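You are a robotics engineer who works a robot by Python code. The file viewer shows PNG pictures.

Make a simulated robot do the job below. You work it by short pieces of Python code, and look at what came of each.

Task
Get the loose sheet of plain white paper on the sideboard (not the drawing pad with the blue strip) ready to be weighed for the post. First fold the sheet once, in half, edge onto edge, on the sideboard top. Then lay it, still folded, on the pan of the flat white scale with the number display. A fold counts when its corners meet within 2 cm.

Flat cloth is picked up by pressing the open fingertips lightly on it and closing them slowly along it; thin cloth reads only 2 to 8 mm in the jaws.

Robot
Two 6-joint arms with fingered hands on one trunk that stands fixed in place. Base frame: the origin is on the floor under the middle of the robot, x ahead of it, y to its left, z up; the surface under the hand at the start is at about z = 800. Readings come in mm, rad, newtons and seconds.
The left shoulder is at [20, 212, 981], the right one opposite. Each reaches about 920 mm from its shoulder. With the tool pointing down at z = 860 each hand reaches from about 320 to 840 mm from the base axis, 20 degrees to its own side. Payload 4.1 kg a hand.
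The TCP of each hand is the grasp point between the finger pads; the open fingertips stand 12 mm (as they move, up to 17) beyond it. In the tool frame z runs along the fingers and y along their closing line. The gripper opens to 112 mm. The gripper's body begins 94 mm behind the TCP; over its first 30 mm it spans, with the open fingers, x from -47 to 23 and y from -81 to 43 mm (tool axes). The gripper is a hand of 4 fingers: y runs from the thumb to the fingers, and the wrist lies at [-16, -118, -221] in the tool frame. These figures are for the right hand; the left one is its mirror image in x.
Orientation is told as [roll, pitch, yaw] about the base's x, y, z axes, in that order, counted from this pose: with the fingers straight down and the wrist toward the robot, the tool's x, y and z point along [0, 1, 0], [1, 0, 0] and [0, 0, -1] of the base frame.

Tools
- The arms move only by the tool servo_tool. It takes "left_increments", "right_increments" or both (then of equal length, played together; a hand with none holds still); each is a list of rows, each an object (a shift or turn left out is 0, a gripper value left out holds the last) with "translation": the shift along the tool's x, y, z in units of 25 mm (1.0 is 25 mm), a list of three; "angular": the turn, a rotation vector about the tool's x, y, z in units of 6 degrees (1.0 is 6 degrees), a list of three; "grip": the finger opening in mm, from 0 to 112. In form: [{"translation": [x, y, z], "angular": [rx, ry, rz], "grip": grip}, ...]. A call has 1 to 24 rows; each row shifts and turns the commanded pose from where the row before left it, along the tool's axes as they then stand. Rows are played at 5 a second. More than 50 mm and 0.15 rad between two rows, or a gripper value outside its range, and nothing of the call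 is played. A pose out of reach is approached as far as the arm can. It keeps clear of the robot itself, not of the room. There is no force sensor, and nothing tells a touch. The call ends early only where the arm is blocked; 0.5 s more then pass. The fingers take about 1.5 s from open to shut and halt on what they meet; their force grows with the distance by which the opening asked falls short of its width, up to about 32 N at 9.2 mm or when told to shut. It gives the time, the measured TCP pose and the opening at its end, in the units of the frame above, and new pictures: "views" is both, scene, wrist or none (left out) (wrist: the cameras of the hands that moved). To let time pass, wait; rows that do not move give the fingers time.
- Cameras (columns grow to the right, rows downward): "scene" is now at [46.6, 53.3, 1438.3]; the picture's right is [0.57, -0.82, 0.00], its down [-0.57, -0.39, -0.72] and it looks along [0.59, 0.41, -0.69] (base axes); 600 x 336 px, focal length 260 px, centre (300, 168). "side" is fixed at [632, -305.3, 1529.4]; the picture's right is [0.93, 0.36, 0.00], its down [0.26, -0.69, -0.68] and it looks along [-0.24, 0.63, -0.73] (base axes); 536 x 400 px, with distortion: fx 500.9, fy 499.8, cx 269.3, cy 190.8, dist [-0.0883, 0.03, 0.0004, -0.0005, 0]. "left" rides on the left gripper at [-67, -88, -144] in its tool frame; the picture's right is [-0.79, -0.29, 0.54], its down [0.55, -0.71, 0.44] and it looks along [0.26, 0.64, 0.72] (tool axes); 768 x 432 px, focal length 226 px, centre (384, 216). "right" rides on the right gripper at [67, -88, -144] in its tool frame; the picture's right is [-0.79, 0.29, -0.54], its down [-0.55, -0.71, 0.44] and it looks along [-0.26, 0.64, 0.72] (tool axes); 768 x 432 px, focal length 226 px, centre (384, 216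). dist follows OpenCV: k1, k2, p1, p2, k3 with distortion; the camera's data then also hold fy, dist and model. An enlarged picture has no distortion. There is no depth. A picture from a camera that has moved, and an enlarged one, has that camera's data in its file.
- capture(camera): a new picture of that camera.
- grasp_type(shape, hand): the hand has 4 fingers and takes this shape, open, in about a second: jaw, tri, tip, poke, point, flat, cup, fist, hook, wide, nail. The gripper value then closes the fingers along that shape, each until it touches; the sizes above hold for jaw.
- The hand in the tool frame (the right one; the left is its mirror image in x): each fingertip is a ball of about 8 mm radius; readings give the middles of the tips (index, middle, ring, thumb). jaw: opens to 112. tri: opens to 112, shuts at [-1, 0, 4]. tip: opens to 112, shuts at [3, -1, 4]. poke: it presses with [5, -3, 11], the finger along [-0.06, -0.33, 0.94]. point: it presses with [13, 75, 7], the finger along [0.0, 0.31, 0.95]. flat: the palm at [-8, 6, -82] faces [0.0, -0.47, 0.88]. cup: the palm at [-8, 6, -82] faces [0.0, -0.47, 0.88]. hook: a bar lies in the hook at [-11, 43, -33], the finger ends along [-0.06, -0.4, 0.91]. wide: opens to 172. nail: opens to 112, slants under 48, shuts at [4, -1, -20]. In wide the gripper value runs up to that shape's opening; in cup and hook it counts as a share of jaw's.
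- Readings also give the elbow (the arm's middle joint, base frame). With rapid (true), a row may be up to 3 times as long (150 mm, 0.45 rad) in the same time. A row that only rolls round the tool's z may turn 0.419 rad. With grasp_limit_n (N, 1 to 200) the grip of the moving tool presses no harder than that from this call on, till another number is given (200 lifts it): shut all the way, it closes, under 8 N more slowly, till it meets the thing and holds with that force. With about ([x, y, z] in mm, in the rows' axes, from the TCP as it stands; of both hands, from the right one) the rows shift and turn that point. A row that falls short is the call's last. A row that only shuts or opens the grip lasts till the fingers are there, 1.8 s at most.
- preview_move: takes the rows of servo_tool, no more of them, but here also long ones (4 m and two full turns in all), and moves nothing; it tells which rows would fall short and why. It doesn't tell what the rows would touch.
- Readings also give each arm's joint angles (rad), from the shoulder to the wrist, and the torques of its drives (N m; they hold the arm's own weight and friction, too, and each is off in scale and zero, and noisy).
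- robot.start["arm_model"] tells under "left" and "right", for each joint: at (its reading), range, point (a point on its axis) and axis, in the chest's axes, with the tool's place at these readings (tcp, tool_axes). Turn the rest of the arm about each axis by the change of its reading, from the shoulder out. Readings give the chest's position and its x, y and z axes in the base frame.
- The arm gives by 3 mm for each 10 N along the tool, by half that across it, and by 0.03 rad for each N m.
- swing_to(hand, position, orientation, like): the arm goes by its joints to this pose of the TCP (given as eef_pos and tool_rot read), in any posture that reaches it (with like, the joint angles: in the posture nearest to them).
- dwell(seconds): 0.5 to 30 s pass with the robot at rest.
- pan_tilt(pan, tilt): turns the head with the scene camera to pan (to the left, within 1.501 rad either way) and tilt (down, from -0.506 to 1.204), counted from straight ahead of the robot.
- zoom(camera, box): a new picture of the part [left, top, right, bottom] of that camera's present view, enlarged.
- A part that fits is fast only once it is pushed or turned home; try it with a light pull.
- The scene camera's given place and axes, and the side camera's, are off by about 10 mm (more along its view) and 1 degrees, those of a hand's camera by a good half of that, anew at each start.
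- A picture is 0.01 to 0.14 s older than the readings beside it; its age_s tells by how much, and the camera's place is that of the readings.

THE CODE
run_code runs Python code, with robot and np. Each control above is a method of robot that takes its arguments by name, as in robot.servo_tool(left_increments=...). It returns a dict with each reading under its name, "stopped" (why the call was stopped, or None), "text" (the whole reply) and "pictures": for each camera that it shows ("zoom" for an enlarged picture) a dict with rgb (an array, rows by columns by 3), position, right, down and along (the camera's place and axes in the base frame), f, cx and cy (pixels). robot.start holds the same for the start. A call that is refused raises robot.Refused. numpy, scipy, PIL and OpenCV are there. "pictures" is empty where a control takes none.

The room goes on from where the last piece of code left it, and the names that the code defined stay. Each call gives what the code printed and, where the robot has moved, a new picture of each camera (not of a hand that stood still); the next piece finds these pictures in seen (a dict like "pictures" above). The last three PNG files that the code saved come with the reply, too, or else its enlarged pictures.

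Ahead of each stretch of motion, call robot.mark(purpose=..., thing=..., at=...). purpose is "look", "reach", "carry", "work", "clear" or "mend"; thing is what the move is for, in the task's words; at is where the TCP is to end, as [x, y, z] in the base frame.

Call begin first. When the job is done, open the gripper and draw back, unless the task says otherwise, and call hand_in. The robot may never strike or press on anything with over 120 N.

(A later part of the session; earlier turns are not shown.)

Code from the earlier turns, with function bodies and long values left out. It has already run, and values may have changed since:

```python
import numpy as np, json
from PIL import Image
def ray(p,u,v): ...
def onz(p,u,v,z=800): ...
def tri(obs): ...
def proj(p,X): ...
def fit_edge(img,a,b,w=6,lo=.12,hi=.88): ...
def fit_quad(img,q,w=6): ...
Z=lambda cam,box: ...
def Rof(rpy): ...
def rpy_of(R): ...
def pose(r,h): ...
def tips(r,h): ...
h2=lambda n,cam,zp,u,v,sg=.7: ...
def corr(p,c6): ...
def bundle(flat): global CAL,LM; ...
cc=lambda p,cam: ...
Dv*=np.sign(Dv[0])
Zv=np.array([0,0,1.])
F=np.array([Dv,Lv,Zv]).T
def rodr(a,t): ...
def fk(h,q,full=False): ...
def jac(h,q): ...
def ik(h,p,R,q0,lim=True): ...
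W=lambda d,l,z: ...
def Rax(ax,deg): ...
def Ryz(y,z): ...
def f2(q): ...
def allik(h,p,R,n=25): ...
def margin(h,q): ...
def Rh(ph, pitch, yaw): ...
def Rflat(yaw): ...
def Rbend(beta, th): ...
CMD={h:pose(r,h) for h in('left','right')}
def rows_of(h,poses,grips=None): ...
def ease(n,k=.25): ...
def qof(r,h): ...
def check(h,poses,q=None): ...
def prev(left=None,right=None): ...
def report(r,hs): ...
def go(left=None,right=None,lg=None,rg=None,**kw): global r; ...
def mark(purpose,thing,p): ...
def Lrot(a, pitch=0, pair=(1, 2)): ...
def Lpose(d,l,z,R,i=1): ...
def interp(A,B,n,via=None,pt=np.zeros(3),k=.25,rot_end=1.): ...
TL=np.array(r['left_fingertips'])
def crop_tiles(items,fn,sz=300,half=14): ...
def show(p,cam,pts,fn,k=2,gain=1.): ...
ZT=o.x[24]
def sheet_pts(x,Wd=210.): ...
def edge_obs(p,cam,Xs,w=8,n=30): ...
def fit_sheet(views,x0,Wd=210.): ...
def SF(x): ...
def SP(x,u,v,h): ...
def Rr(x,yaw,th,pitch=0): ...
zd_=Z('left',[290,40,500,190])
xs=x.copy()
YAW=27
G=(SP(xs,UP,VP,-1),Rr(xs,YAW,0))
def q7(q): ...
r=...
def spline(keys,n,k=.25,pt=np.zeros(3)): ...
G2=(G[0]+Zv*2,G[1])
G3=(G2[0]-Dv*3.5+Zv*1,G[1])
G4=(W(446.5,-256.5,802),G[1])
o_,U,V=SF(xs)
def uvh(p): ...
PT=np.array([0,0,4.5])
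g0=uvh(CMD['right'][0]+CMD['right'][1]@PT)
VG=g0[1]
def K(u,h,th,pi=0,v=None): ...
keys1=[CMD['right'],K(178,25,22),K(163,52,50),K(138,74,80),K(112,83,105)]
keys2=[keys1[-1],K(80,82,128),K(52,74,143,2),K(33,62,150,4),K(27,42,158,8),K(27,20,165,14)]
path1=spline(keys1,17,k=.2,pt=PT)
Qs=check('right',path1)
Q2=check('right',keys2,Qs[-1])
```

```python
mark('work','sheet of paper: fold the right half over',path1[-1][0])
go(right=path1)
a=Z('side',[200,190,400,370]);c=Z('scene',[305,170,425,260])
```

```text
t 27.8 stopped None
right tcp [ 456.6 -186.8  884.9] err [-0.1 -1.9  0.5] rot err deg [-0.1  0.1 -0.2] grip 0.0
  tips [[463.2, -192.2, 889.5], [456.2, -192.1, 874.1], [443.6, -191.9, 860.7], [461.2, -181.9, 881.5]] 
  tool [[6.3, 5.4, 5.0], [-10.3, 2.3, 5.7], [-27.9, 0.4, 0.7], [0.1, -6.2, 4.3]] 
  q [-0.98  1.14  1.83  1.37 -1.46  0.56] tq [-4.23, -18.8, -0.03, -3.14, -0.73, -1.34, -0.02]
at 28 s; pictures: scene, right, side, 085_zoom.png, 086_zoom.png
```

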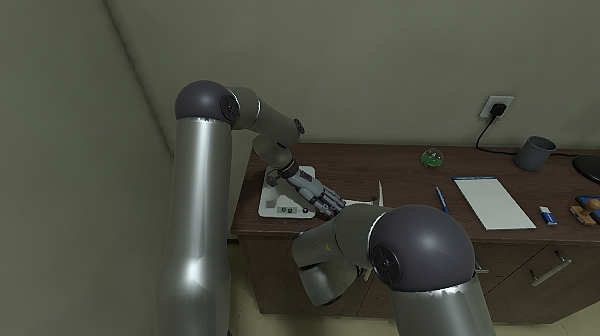

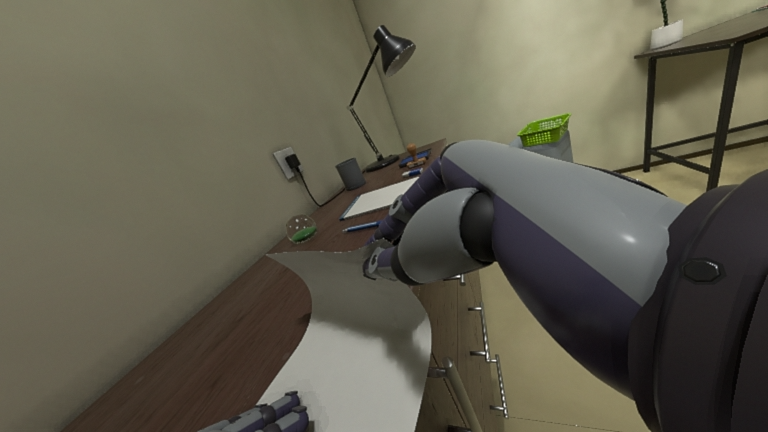

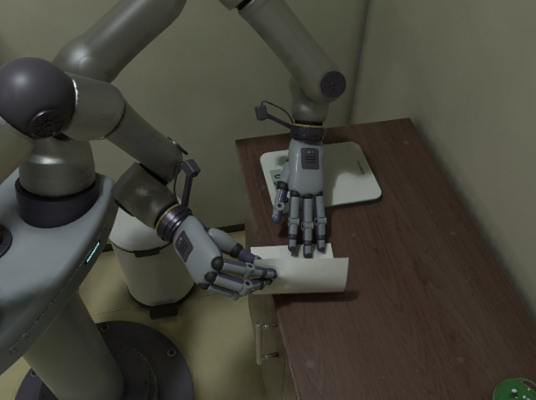

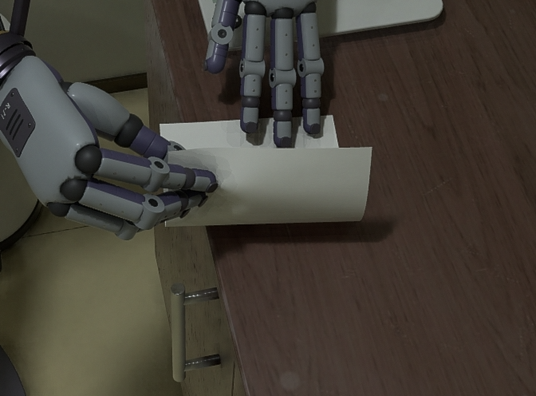

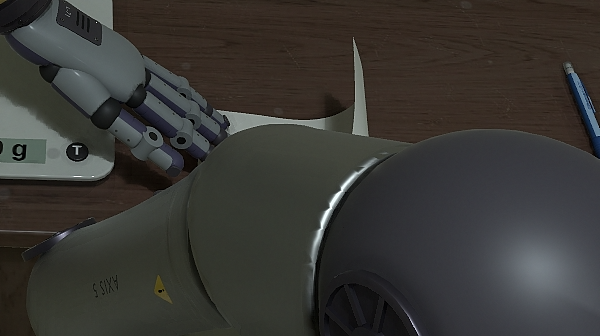

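```python
X,e=tri([(cc(a,'side'),372.5,147),(cc(c,'scene'),353.5,37),(cc(seen['right'],'right'),264,254)]);print(uvh(X),e,(X-pose(r,'right')[0])@pose(r,'right')[1])
print(uvh(onz(cc(a,'side'),160,124,ZT)),uvh(onz(cc(a,'side'),332.5,115.5,ZT)))
path2=spline([CMD['right'],K(80,84,128),K(52,76,143,2),K(31,62,150,4)],11,k=.25,pt=PT);check('right',path2)
mark('work','sheet of paper: fold the right half over',path2[-1][0])
go(right=path2)
a=Z('side',[210,190,370,320]);b=Z('right',[200,180,520,432]);c=Z('left',[290,60,500,210])
```

```text
[105.  148.7 104.3] [0.2, 0.4, 0.4] [ 76.7  -3.6 105.1]
[ 0.6 -1.8  0. ] [ -0.  145.9   0. ]
right end [-1.12  1.51  1.54  1.23 -1.91 -0.02] min [-1.12  1.15  1.54  1.23 -1.91 -0.02] max [-0.98  1.51  1.82  1.37 -1.48  0.55] margin 0.10 step 0.08
t 30.3 stopped None
right tcp [ 467.6 -103.3  863.1] err [-0.8  0.1  0.4] rot err deg [-0.1  0.  -0.4] grip 0.0
  tips [[475.2, -104.3, 868.9], [466.0, -114.6, 859.2], [451.6, -123.2, 851.8], [471.1, -103.5, 856.1]] 
  tool [[6.3, 5.4, 5.0], [-10.3, 2.3, 5.7], [-27.9, 0.4, 0.7], [-0.9, -6.0, 5.0]] 
  q [-1.12  1.51  1.53  1.24 -1.91 -0.02] tq [-3.06, -21.86, 0.03, -2.77, -0.62, -1.09, 0.05]
at 30 s; pictures: scene, right, side, 089_zoom.png, 090_zoom.png, 091_zoom.png
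```

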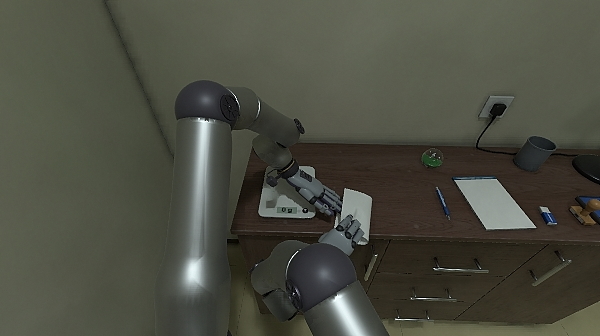

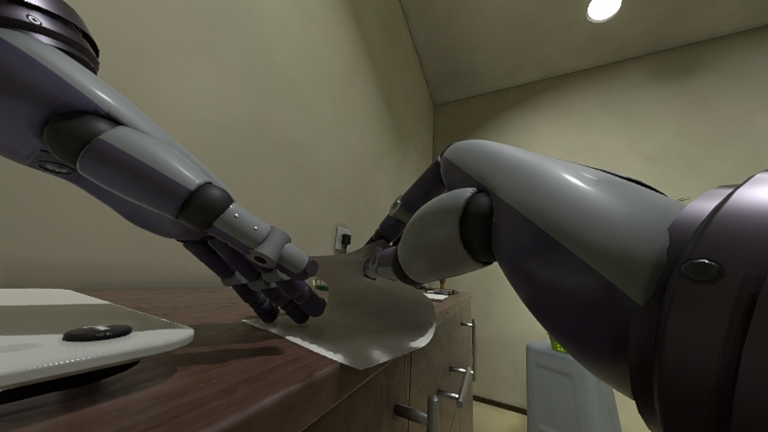

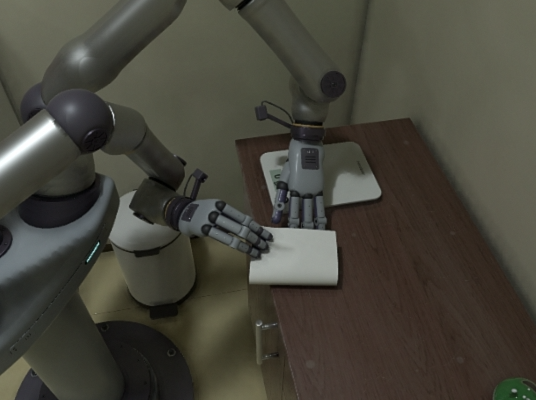

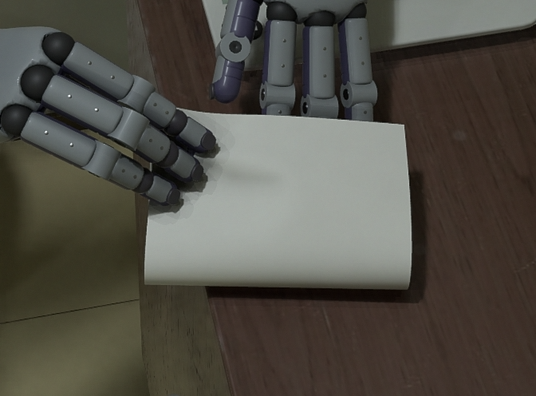

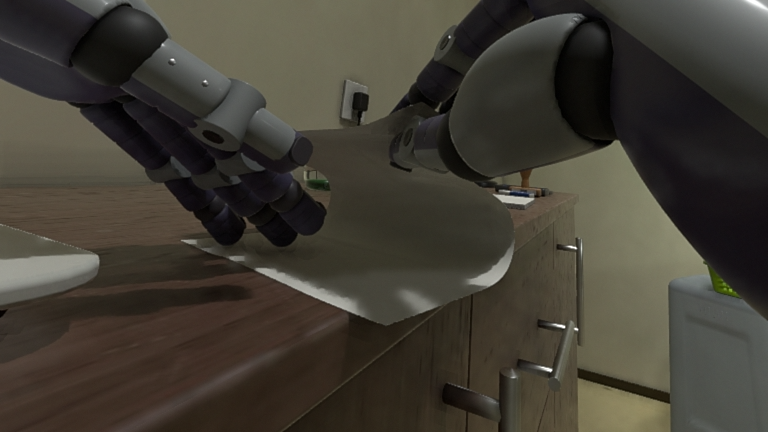

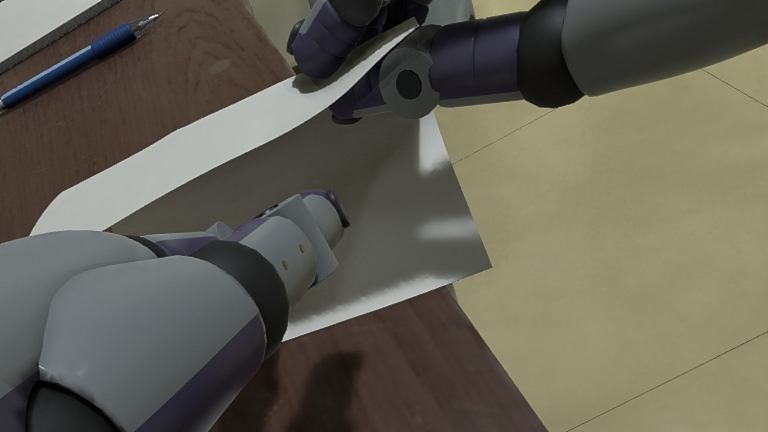

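```python
sc=Z('scene',[325,178,385,228]);a2=Z('side',[240,215,300,260]);c2=Z('left',[370,45,440,100])
print('bottom near',[uvh(X) if i==0 else X for i,X in enumerate(tri([(cc(b,'right'),387,325),(cc(c,'left'),492,267)]))])
print('bottom far',uvh(onz(cc(b,'right'),180,241,ZT)))
print('top far',[uvh(X) if i==0 else X for i,X in enumerate(tri([(cc(a,'side'),405,124),(cc(seen['scene'],'scene'),344.5,188)]))])
```

```text
bottom near [array([-8.6, -0.1,  0.7]), [0.9, 0.9]]
bottom far [  3.8 152.6   0. ]
top far [array([ 11.8, 148. ,  52. ]), [0.1, 0.1]]
at 30 s; pictures: 093_zoom.png, 094_zoom.png, 095_zoom.png
```

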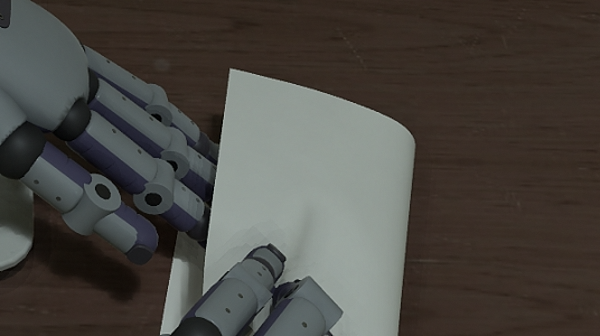

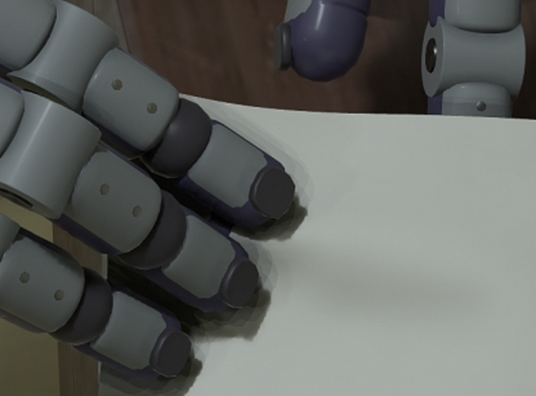

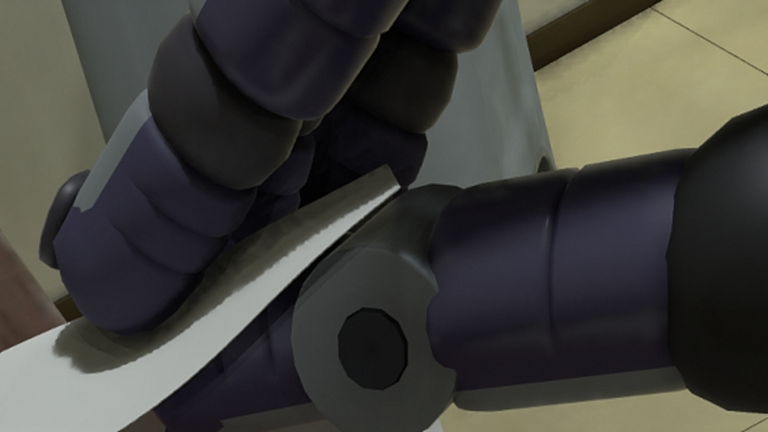

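```python
p,R=pose(r,'right')
def on_plane(pic,u,v,P0,n):
    o,d=ray(pic,u,v);return o+d*((P0-o)@n)/(d@n)
for xx in(8,10):
    print('hinge',(on_plane(cc(c2,'left'),373,348,p+R[:,0]*xx,R[:,0])-p)@R,'hinge low',(on_plane(cc(c2,'left'),373,432,p+R[:,0]*xx,R[:,0])-p)@R)
print('nail',(on_plane(cc(c,'left'),345,124,p,R[:,0])-p)@R,'mid joint',(on_plane(cc(c,'left'),555,108,p,R[:,0])-p)@R,(on_plane(cc(c,'left'),690,80,p,R[:,0])-p)@R)
print('bottom near',uvh(onz(cc(c,'left'),492,267,ZT-1)),'before',uvh(onz(cc(zd_,'left'),485.5,305,ZT-1)))
print('top near',[uvh(X) if i==0 else X for i,X in enumerate(tri([(cc(c2,'left'),400,185),(cc(a,'side'),165,104)]))])
for th,pi in[(165,14),(165,20),(170,20),(172,22),(160,15)]:
    pp,RR=K(29,16,th,pi);q,e=ik('right',pp,RR,qof(r,'right'),lim=False)
    print(th,pi,f2(q),[(pp+RR@np.array(t))@F for t in[(0,-15.5,5),(0,-26,-17),(-28,8,0),(-28,0,0),(-10,2,6)]])
```

```text
hinge [  8.  -15.8 -15.9] hinge low [  8.  -22.7 -12.5]
hinge [ 10.  -15.9 -16.7] hinge low [ 10.  -22.7 -13.4]
nail [  0.  -16.2  11.7] mid joint [ -0.  -38.3 -48.3] [ -0.  -45.6 -79.7]
bottom near [-8.   0.1 -1. ] before [-0.2  0.3 -1. ]
top near [array([ 5.1,  5.6, 72.8]), [2.9, 2.9]]
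165 14 [-1.10  1.59  1.56  1.12 -1.91 -0.24] [array([469.6, -99.6, 800.7]), array([450.7, -84.4, 798.1]), array([ 453.2, -125.5,  821.2]), array([ 451.7, -123.2,  813.7]), array([ 467.7, -113. ,  815.7])]
165 20 [-1.11  1.53  1.61  1.15 -1.81 -0.29] [array([468.1, -99.3, 801.1]), array([449.1, -84.2, 800.7]), array([ 453.9, -125.6,  822.8]), array([ 451.6, -123.2,  815.6]), array([ 467.7, -113. ,  816. ])]
170 20 [-1.11  1.55  1.63  1.09 -1.85 -0.34] [array([ 467.8, -100.6,  800.9]), array([448.3, -86.1, 799.5]), array([ 454.6, -125.5,  824.8]), array([ 452.2, -123.7,  817.4]), array([ 468. , -113.1,  816.8])]
172 22 [-1.11  1.53  1.66  1.08 -1.84 -0.37] [array([ 467.2, -101.1,  801. ]), array([447.5, -86.8, 800. ]), array([ 455.3, -125.4,  826.1]), array([ 452.5, -123.9,  818.7]), array([ 468.2, -113.1,  817.2])]
160 15 [-1.11  1.56  1.56  1.18 -1.85 -0.20] [array([469.6, -98.3, 801.2]), array([451.1, -82.5, 800. ]), array([ 452.8, -125.5,  819.4]), array([ 451.2, -122.5,  812.2]), array([ 467.5, -112.9,  814.9])]
at 30 s; pictures: none, as the robot has not moved
```

```python
report(r,['left'])
cl=cc(c,'left')
print('left cam: left edge',[uvh(onz(cl,*uv,ZT)) for uv in[(492,267),(400,298),(282,341)]],'near edge',[uvh(onz(cl,*uv,ZT)) for uv in[(470,208),(450,155)]])
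cb=cc(b,'right')
print('right cam',[uvh(onz(cb,*uv,ZT)) for uv in[(387,325),(300,291),(180,241)]])
print('scene',[uvh(onz(cc(sc,'scene'),*uv,ZT)) for uv in[(178,233),(161,334)]])
b3=Z('right',[235,295,445,385])
```

```text
left tcp [532.5   5.9 793.1] err [ 0.4 -0.5  2.7] rot err deg [-1.  -0.3  0.2] grip 0.0
  tips [[520.1, -101.5, 820.4], [545.1, -113.8, 809.8], [573.7, -103.4, 808.5], [499.8, -57.7, 851.9]] 
  tool [[-16.4, 106.7, -27.8], [10.5, 118.7, -23.7], [38.5, 107.6, -28.5], [-44.2, 62.4, -52.2]] 
  q [ 0.29  0.62  1.69  0.43  0.82 -1.56] tq [-4.21, -14.75, 0.79, -2.55, -0.24, 0.22, 0.2]
left cam: left edge [array([-9.1,  0.3,  0. ]), array([-6. , 31.8,  0. ]), array([-3.4, 75.6,  0. ])] near edge [array([23.5, -2.3,  0. ]), array([58.2, -5. ,  0. ])]
right cam [array([-5. ,  1.8,  0. ]), array([-3.3, 45.8,  0. ]), array([  3.8, 152.6,   0. ])]
scene [array([-2.2, 90.7,  0. ]), array([-5.7, 35.6,  0. ])]
at 30 s; pictures: 096_zoom.png
```

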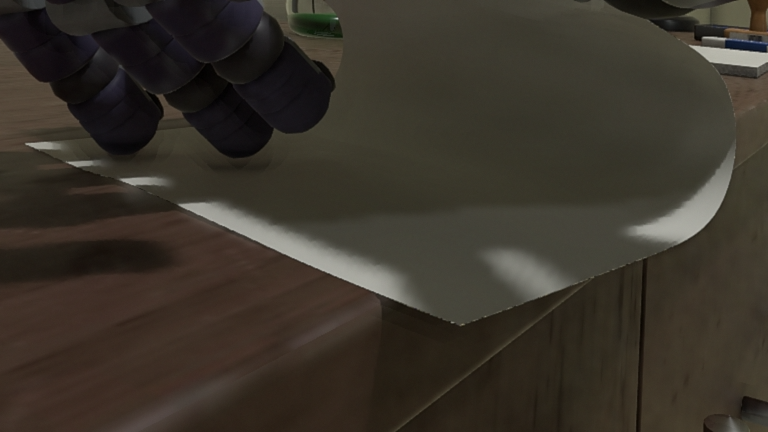

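```python
xs0=xs.copy()
nl=SP(xs0,-8.3,.3,0)@F;xs=np.array([nl[0],nl[1],xs0[2]-np.radians(4.2)]);o_,U,V=SF(xs);print(xs[:2],np.degrees(xs[2]))
VG=24.5
path=spline([CMD['right'],K(30,42,158,10),K(29,24,165,17)],7,k=.3,pt=PT);check('right',path);prev(right=path)
mark('work','sheet of paper: lay edge onto edge',path[-1][0])
go(right=path)
a=Z('side',[225,205,365,310]);b=Z('right',[200,190,480,370]);c=Z('left',[290,60,500,210]);sc=Z('scene',[320,185,390,255])
```

```text
[454.  -63.5] -12.287385042729692
right end [-1.13  1.56  1.51  1.21 -1.86 -0.34] min [-1.13  1.51  1.47  1.21 -1.91 -0.34] max [-1.12  1.56  1.52  1.24 -1.86 -0.05] margin 0.10 step 0.07
every row is in reach
right fingertips at the last pose, as now bent (base frame): [[453.0, 178.0, 829.0], [450.0, 161.0, 825.0], [440.0, 146.0, 823.0], [447.0, 173.0, 818.0]]
t 32.2 stopped None
right tcp [467.8 -94.3 822. ] err [-0.8  0.  -3.1] rot err deg [0.  0.1 0.1] grip 0.0
  tips [[476.7, -94.4, 825.7], [465.4, -106.0, 821.1], [449.6, -115.4, 819.7], [468.1, -96.1, 815.1]] 
  tool [[6.3, 5.4, 5.0], [-10.3, 2.3, 5.7], [-27.9, 0.4, 0.7], [-1.7, -5.7, 3.9]] 
  q [-1.13  1.56  1.51  1.21 -1.85 -0.34] tq [-3.68, -21.67, -0.05, -2.94, -0.46, -1.13, 0.02]
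at 32 s; pictures: scene, right, side, 100_zoom.png, 101_zoom.png, 102_zoom.png
```

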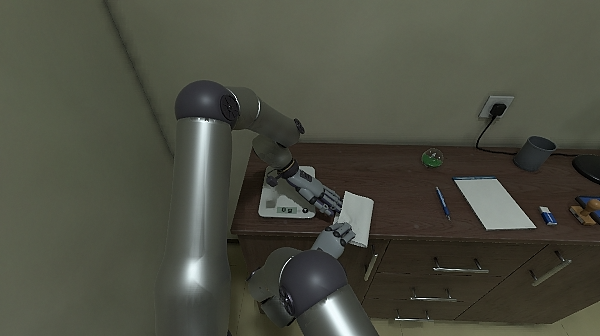

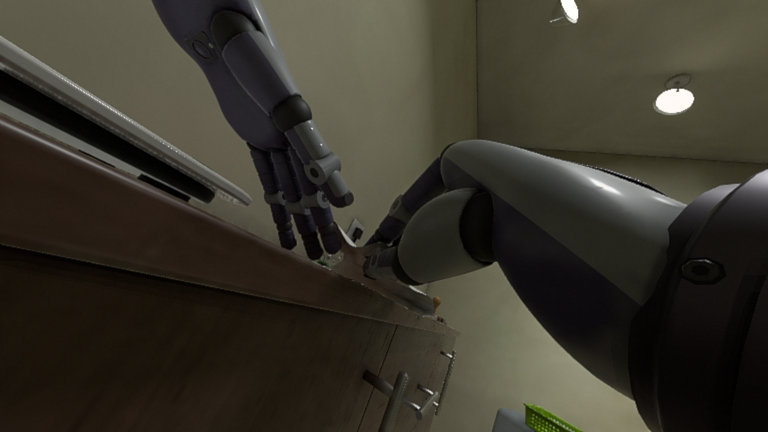

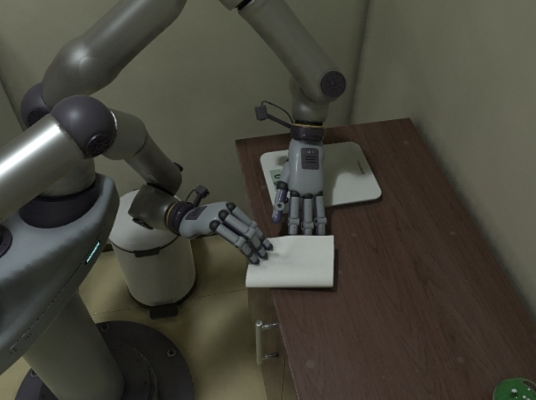

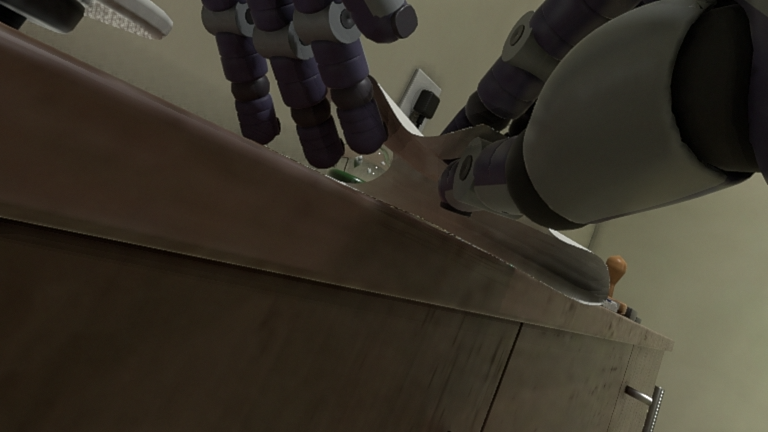

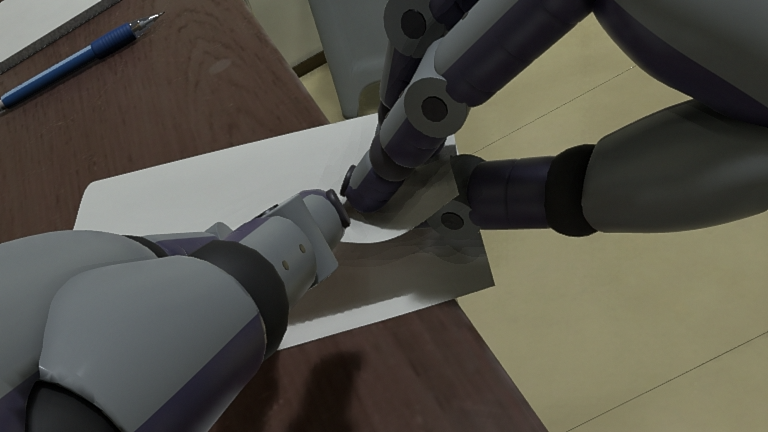

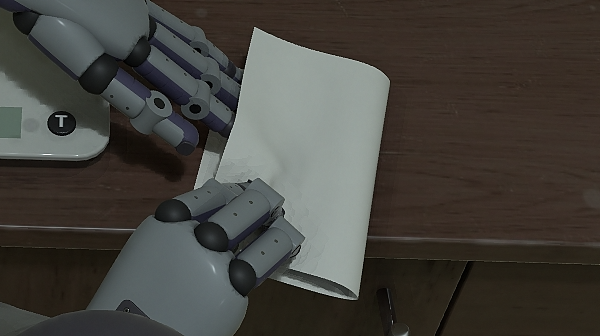

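```python
cl=cc(c,'left')
print('bottom left edge',[uvh(onz(cl,*uv,ZT)) for uv in[(494,286),(400,315),(280,350)]],'near',[uvh(onz(cl,*uv,ZT)) for uv in[(481,231)]])
print('scene',[uvh(onz(cc(sc,'scene'),*uv,ZT)) for uv in[(210,130),(193,190),(300,287),(340,298)]])
print('top far',[uvh(X) if i==0 else X for i,X in enumerate(tri([(cc(a,'side'),418,113),(cc(sc,'scene'),253.5,27.5)]))])
print('top near',[uvh(X) if i==0 else X for i,X in enumerate(tri([(cl,457,193),(cc(b,'right'),484,124)]))])
print([uvh(t) for t in tips(r,'right')],[uvh(t) for t in tips(r,'left')]);report(r,['left'])
Image.fromarray(a['rgb']).resize((1072,792),Image.LANCZOS).save('a.png')
```

```text
bottom left edge [array([-9.4,  1.4,  0. ]), array([-7.8, 33. ,  0. ]), array([-4.6, 76.5,  0. ])] near [array([18.1, -1. ,  0. ])]
scene [array([-2.5, 92.4,  0. ]), array([-6.1, 44.8,  0. ]), array([63.3, -5.2,  0. ]), array([85.9, -6.6,  0. ])]
top far [array([ 12.4, 148.3,  42.7]), [1.4, 1.4]]
top near [array([ 1.3,  4.2, 31.1]), [1.1, 1.1]]
[array([25.3, 28.8, 26.3]), array([39.1, 20.1, 21.7]), array([51.6,  6.7, 20.3]), array([28.9, 20.7, 15.7])] [array([23. , 72.6, 21. ]), array([29.8, 99.6, 10.4]), array([ 13.5, 125.4,   9.1]), array([-15.5,  43.4,  52.5])]
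left tcp [532.5   5.9 793.1] err [ 0.3 -0.5  2.7] rot err deg [-1.  -0.3  0.2] grip 0.0
  tips [[520.1, -101.5, 820.4], [545.0, -113.8, 809.8], [573.6, -103.4, 808.5], [499.7, -57.6, 851.9]] 
  tool [[-16.4, 106.7, -27.8], [10.5, 118.7, -23.7], [38.5, 107.6, -28.5], [-44.2, 62.4, -52.2]] 
  q [ 0.29  0.62  1.69  0.43  0.82 -1.56] tq [-4.26, -14.81, 0.64, -2.57, -0.27, 0.23, 0.18]
at 32 s; pictures: a.png
```

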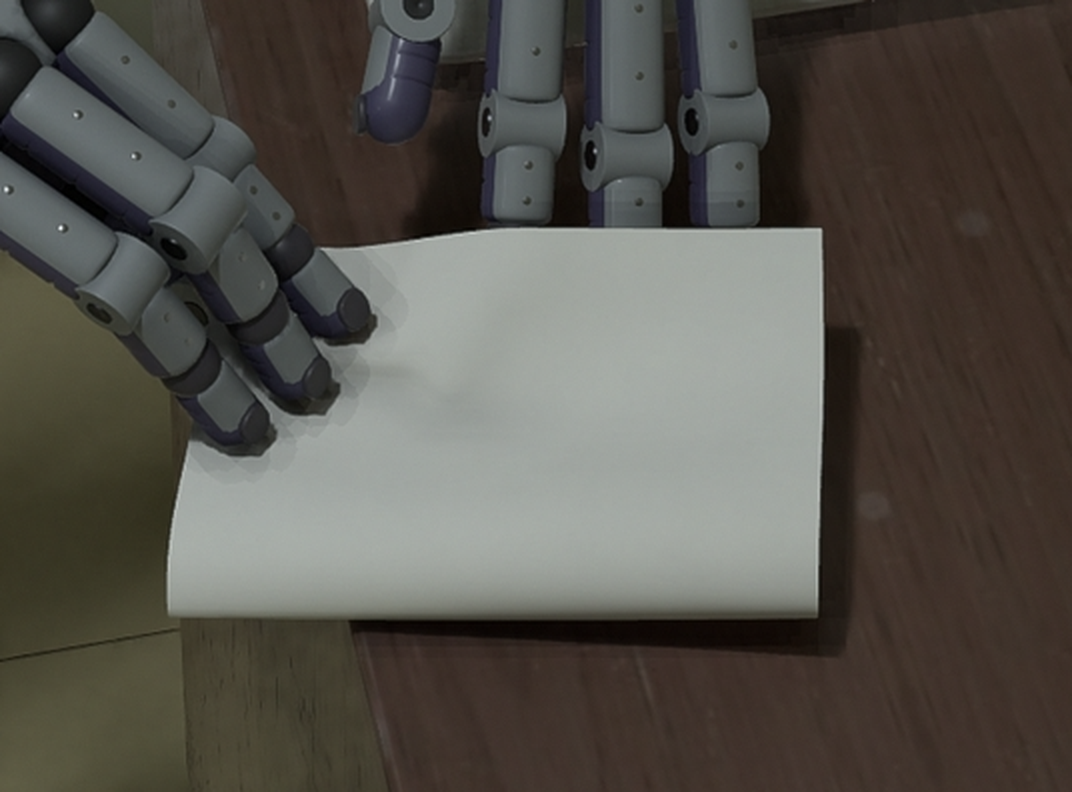

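```python
nl=SP(xs,-9.4,1.4,0)@F;xs1=xs.copy();xs=np.array([nl[0],nl[1],xs1[2]-np.radians(3.8)]);o_,U,V=SF(xs);print(xs[:2],np.degrees(xs[2]))
pL,RL=CMD['left'];ring=pL+RL@TL[2];mid=pL+RL@TL[1];e=mid-ring;ax=np.cross(Zv,e)
RL2=Rax(ax,3.0)@RL;L2=(ring-Zv*.5-RL2@TL[2],RL2);print((L2[0]+TL@RL2.T)@F)
T1=K(32,20,166,18);T2=K(31.5,16,166,19)
pathR=[CMD['right']]*2+spline([CMD['right'],T1,T2],5,k=.3,pt=PT)
pathL=interp(CMD['left'],L2,2,pt=TL[2])+[L2]*5
check('right',pathR);prev(left=pathL,right=pathR)
mark('work','sheet of paper: lay edge onto edge and pin it',T2[0])
go(left=pathL,right=pathR)
a=Z('side',[225,205,365,310]);b=Z('right',[290,210,450,320]);c=Z('left',[290,60,500,210]);sc=Z('scene',[320,185,390,255])
Image.fromarray(b['rgb']).save('b.png');Image.fromarray(c['rgb']).save('c.png');Image.fromarray(sc['rgb']).save('sc.png')
```

```text
[457.4 -54.6] -16.08738504272969
[[ 519.  -101.6  812.6]
 [ 544.5 -112.7  802.1]
 [ 573.6 -105.5  803.7]
 [ 497.4  -58.7  844.6]]
right end [-1.15  1.58  1.42  1.26 -1.84 -0.43] min [-1.15  1.56  1.42  1.21 -1.86 -0.43] max [-1.13  1.58  1.51  1.26 -1.84 -0.34] margin 0.15 step 0.03
every row is in reach
left fingertips at the last pose, as now bent (base frame): [[493.0, 195.0, 814.0], [521.0, 199.0, 804.0], [540.0, 223.0, 803.0], [451.0, 220.0, 845.0]]
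right fingertips at the last pose, as now bent (base frame): [[451.0, 182.0, 821.0], [447.0, 166.0, 817.0], [436.0, 151.0, 816.0], [444.0, 178.0, 810.0]]
t 34.1 stopped None
left tcp [532.9   6.7 791.8] err [0.  0.2 2.6] rot err deg [-0.9 -0.4  0.1] grip 0.0
  tips [[519.1, -101.0, 816.8], [544.5, -113.2, 807.4], [573.0, -104.3, 807.2], [497.2, -57.7, 847.9]] 
  tool [[-16.4, 106.7, -27.8], [10.5, 118.7, -23.7], [38.4, 109.1, -28.1], [-44.2, 62.4, -52.2]] 
  q [ 0.28  0.60  1.73  0.42  0.75 -1.57] tq [-5.0, -14.59, 0.81, -3.15, -0.01, 0.15, 0.17]
right tcp [469.6 -88.5 816.6] err [ 0.3  0.3 -0.6] rot err deg [ 0.  -0.  -0.2] grip 0.0
  tips [[478.7, -89.1, 819.9], [466.4, -100.0, 815.9], [450.0, -108.3, 815.1], [469.6, -90.4, 809.7]] 
  tool [[6.3, 5.4, 5.0], [-10.3, 2.3, 5.7], [-27.9, 0.4, 0.7], [-1.7, -5.7, 3.9]] 
  q [-1.15  1.59  1.42  1.26 -1.84 -0.43] tq [-3.23, -22.95, 0.09, -3.28, -0.63, -1.02, 0.01]
at 34 s; pictures: scene, right, side, b.png, c.png, sc.png
```

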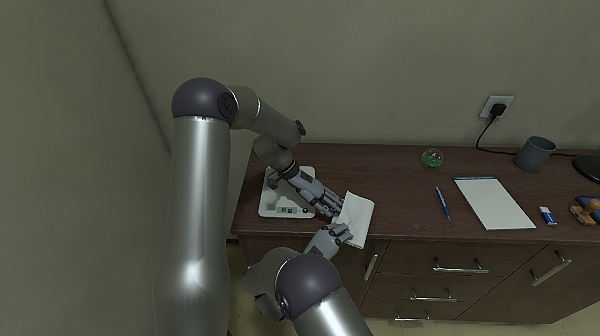

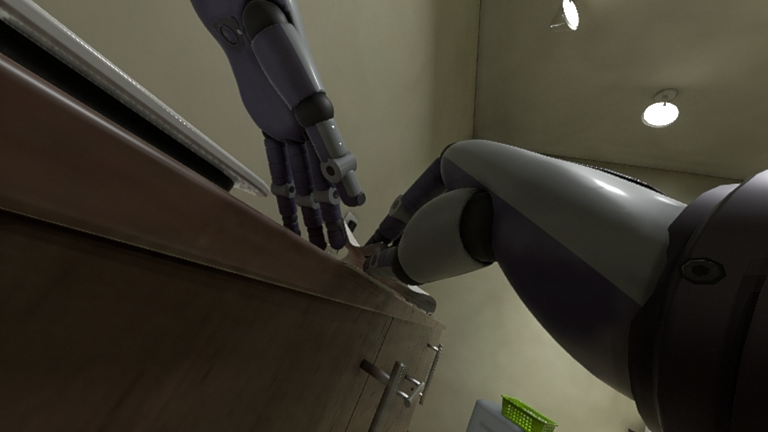

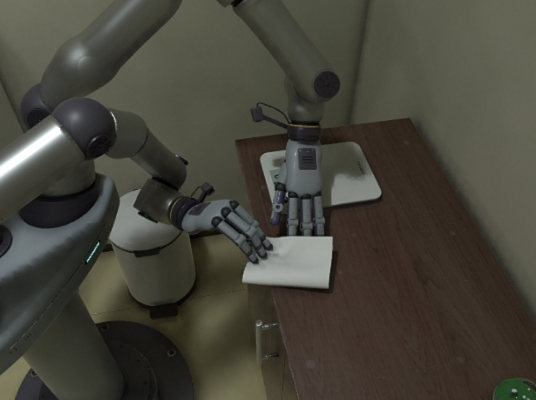

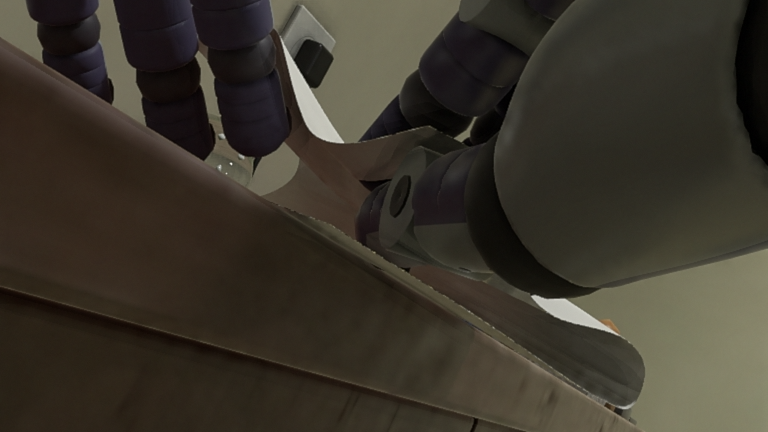

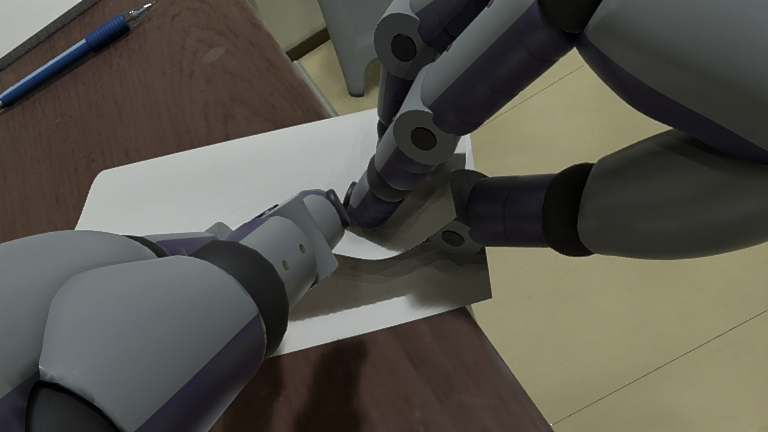

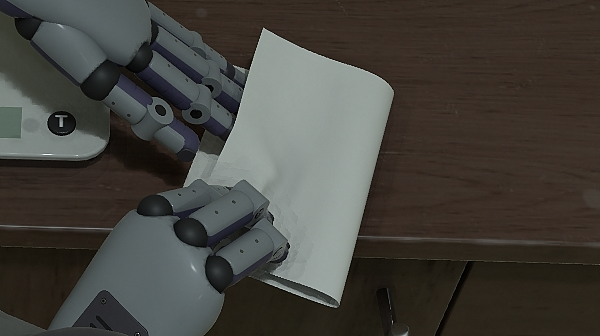

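```python
cl=cc(c,'left')
print('bottom left edge',[uvh(onz(cl,*uv,ZT)) for uv in[(492,298),(400,324),(275,357)]],'near',[uvh(onz(cl,*uv,ZT)) for uv in[(484,246),(470,150)]])
print('scene',[uvh(onz(cc(sc,'scene'),*uv,ZT)) for uv in[(235,67),(199,148),(184,186),(290,288),(330,305)]])
print('top near',[uvh(X) if i==0 else X for i,X in enumerate(tri([(cl,455,218),(cc(b,'right'),429,127)]))])
print([uvh(t) for t in tips(r,'right')],[uvh(t) for t in tips(r,'left')])
Image.fromarray(a['rgb']).resize((1072,792),Image.LANCZOS).save('a.png')
```

```text
bottom left edge [array([-9. ,  0.8,  0. ]), array([-7.3, 30.6,  0. ]), array([-3.7, 75.8,  0. ])] near [array([14.2, -0.9,  0. ]), array([65.1, -5. ,  0. ])]
scene [array([  5.7, 147.4,   0. ]), array([-2.9, 75.4,  0. ]), array([-5.5, 44.7,  0. ]), array([67.5, -4.1,  0. ]), array([90.8, -7.8,  0. ])]
top near [array([ 3.3,  4.4, 23.9]), [0.2, 0.2]]
[array([27.2, 30. , 20.5]), array([41.1, 21.3, 16.5]), array([53.6,  7.8, 15.7]), array([31. , 21.6, 10.3])] [array([27.5, 72.2, 17.4]), array([ 32.1, 100. ,   8. ]), array([ 15.7, 124.9,   7.8]), array([-8.1, 39.1, 48.5])]
at 34 s; pictures: a.png
```

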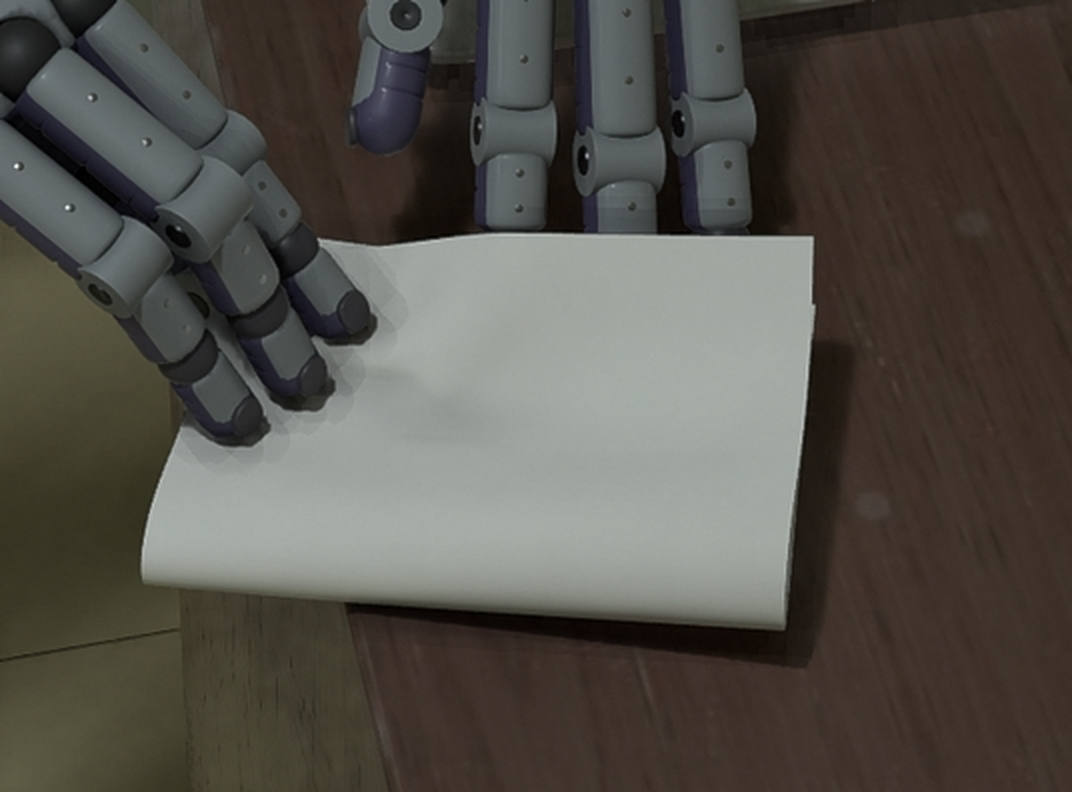

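```python
nl=SP(xs,-9.2,.8,0)@F;xb=np.array([nl[0],nl[1],xs[2]-np.radians(5.5)]);print(xb[:2],np.degrees(xb[2]))
ob,Ub,Vb=SF(xb)
piv=W(552,-111,ZT);Rz=Rax(Zv,11);sh=Dv*6
pR,RR=CMD['right']
T1=(piv+Rz@(pR-Ub*4-piv)+sh+Zv*.5,Rz@RR);T2=(T1[0]-Zv*3.5,T1[1])
nl=(piv+Rz@(ob-piv)+sh)@F;xs=np.array([nl[0],nl[1],xb[2]+np.radians(11)]);o_,U,V=SF(xs);print(xs[:2],np.degrees(xs[2]),T2[0]@F)
pathR=interp(CMD['right'],T1,6,pt=PT)+interp(T1,T2,2)
L2=(CMD['left'][0]+sh,CMD['left'][1]);pathL=interp(CMD['left'],L2,6)+[L2]*2
check('right',pathR);prev(left=pathL,right=pathR)
mark('work','sheet of paper: lay edge onto edge and pin it',T2[0])
go(left=pathL,right=pathR)
a=Z('side',[225,205,365,310]);b=Z('right',[290,210,450,320]);c=Z('left',[290,60,500,210]);sc=Z('scene',[320,185,390,255])
Image.fromarray(b['rgb']).save('b.png');Image.fromarray(c['rgb']).save('c.png');Image.fromarray(sc['rgb']).save('sc.png')
```

```text
[460.7 -46. ] -21.587385042729693
[456.  -64.6] -10.587385042729693 [ 473.3 -101.   814.2]
right end [-1.10  1.54  1.64  1.08 -1.84 -0.26] min [-1.14  1.54  1.45  1.08 -1.84 -0.41] max [-1.10  1.58  1.65  1.24 -1.83 -0.26] margin 0.17 step 0.05
every row is in reach
left fingertips at the last pose, as now bent (base frame): [[498.0, 198.0, 814.0], [527.0, 202.0, 804.0], [545.0, 225.0, 803.0], [457.0, 223.0, 845.0]]
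right fingertips at the last pose, as now bent (base frame): [[460.0, 176.0, 818.0], [459.0, 159.0, 814.0], [451.0, 142.0, 813.0], [454.0, 170.0, 807.0]]
t 36.2 stopped None
left tcp [540.5   3.7 792.3] err [ 1.7 -2.9  3.1] rot err deg [-1.1 -0.4 -0.1] grip 0.0
  tips [[526.3, -103.9, 817.6], [552.2, -115.2, 807.5], [581.4, -105.7, 806.5], [504.5, -60.4, 848.6]] 
  tool [[-16.4, 106.7, -27.8], [11.1, 117.7, -23.0], [39.8, 107.4, -26.7], [-44.2, 62.4, -52.2]] 
  q [ 0.28  0.61  1.71  0.42  0.77 -1.57] tq [-4.26, -14.23, 0.75, -3.13, -0.37, -0.02, 0.22]
right tcp [ 472.9 -100.6  814.8] err [-0.4  0.5  0.6] rot err deg [ 0.  -0.2 -0.2] grip 0.0
  tips [[481.9, -99.5, 818.2], [471.8, -113.5, 815.3], [457.4, -123.8, 813.3], [473.2, -102.4, 807.9]] 
  tool [[6.3, 5.4, 5.0], [-11.1, 3.6, 5.6], [-27.9, 0.4, 0.7], [-1.7, -5.7, 3.9]] 
  q [-1.10  1.54  1.64  1.08 -1.84 -0.26] tq [-2.5, -19.4, 0.63, -1.04, -0.04, -0.29, -0.13]
at 36 s; pictures: scene, right, left, side, b.png, c.png, sc.png
```

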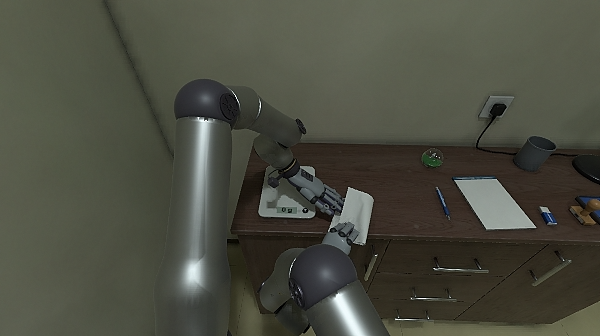

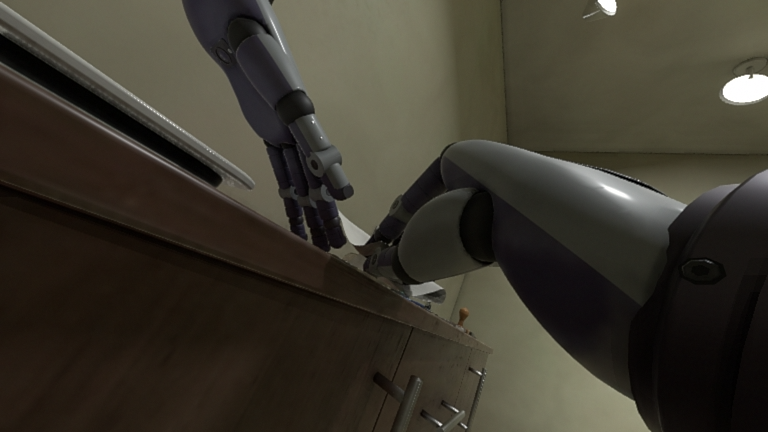

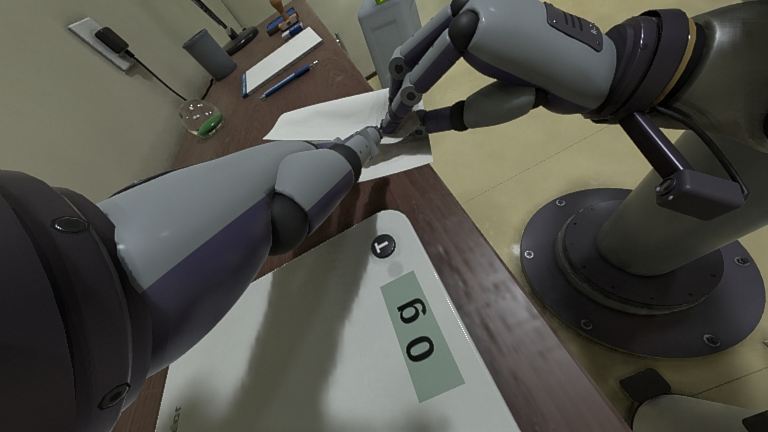

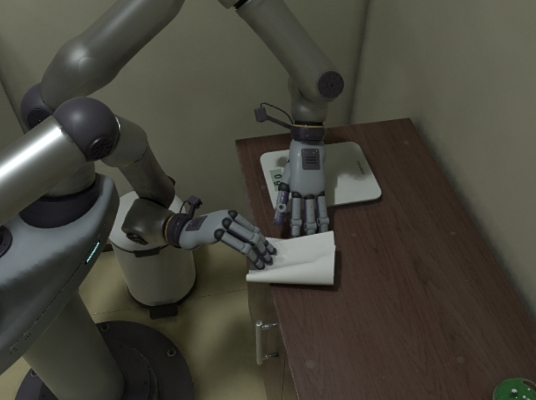

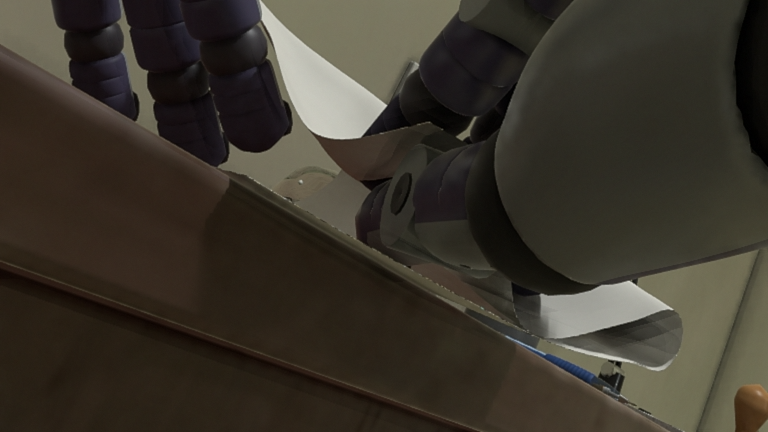

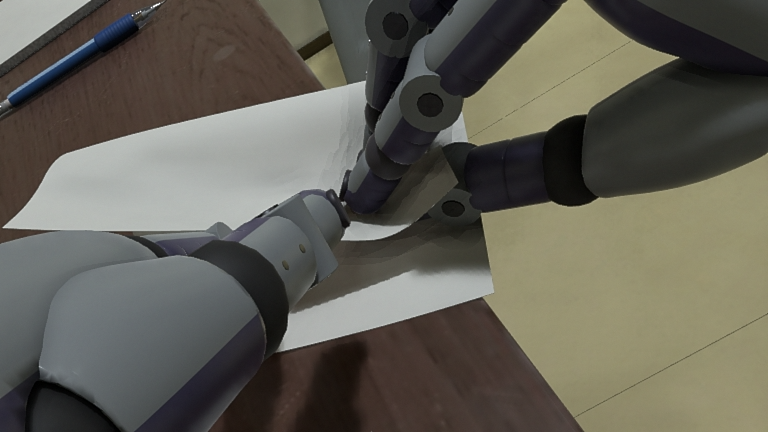

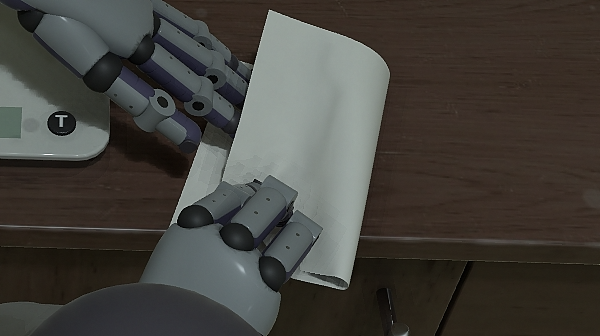

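```python
cl=cc(c,'left')
print('bottom left edge',[uvh(onz(cl,*uv,ZT)) for uv in[(494,294),(400,323),(280,352)]],'near',[uvh(onz(cl,*uv,ZT)) for uv in[(482,215)]])
print('scene',[uvh(onz(cc(sc,'scene'),*uv,ZT)) for uv in[(240,62),(208,123),(171,222),(310,283),(345,289)]])
print('top near',[uvh(X) if i==0 else X for i,X in enumerate(tri([(cl,458,182),(cc(b,'right'),429,123)]))])
print('top far',[uvh(X) if i==0 else X for i,X in enumerate(tri([(cl,2,229),(cc(sc,'scene'),269,10)]))])
print([uvh(t) for t in tips(r,'right')],[uvh(t) for t in tips(r,'left')])
Image.fromarray(a['rgb']).resize((1072,792),Image.LANCZOS).save('a.png')
```

```text
bottom left edge [array([-16.8,   7.1,   0. ]), array([-12.9,  37.6,   0. ]), array([-3.7, 80.4,  0. ])] near [array([19.6,  0.6,  0. ])]
scene [array([ 12.6, 150.7,   0. ]), array([-2.4, 95.4,  0. ]), array([-15.5,  17.4,   0. ]), array([67.8, -5.5,  0. ]), array([87.5, -5. ,  0. ])]
top near [array([ 8.7,  5.8, 24.2]), [0.1, 0.1]]
top far [array([ 23.9, 139.3,  66.7]), [0.5, 0.5]]
[array([29.5, 31.9, 18.8]), array([45.1, 24.5, 15.9]), array([57.9, 12.3, 13.9]), array([34. , 23.9,  8.5])] [array([25.7, 76.4, 18.2]), array([ 32. , 103.9,   8.1]), array([ 17.3, 130.8,   7.1]), array([-13.1,  47. ,  49.2])]
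at 36 s; pictures: a.png
```

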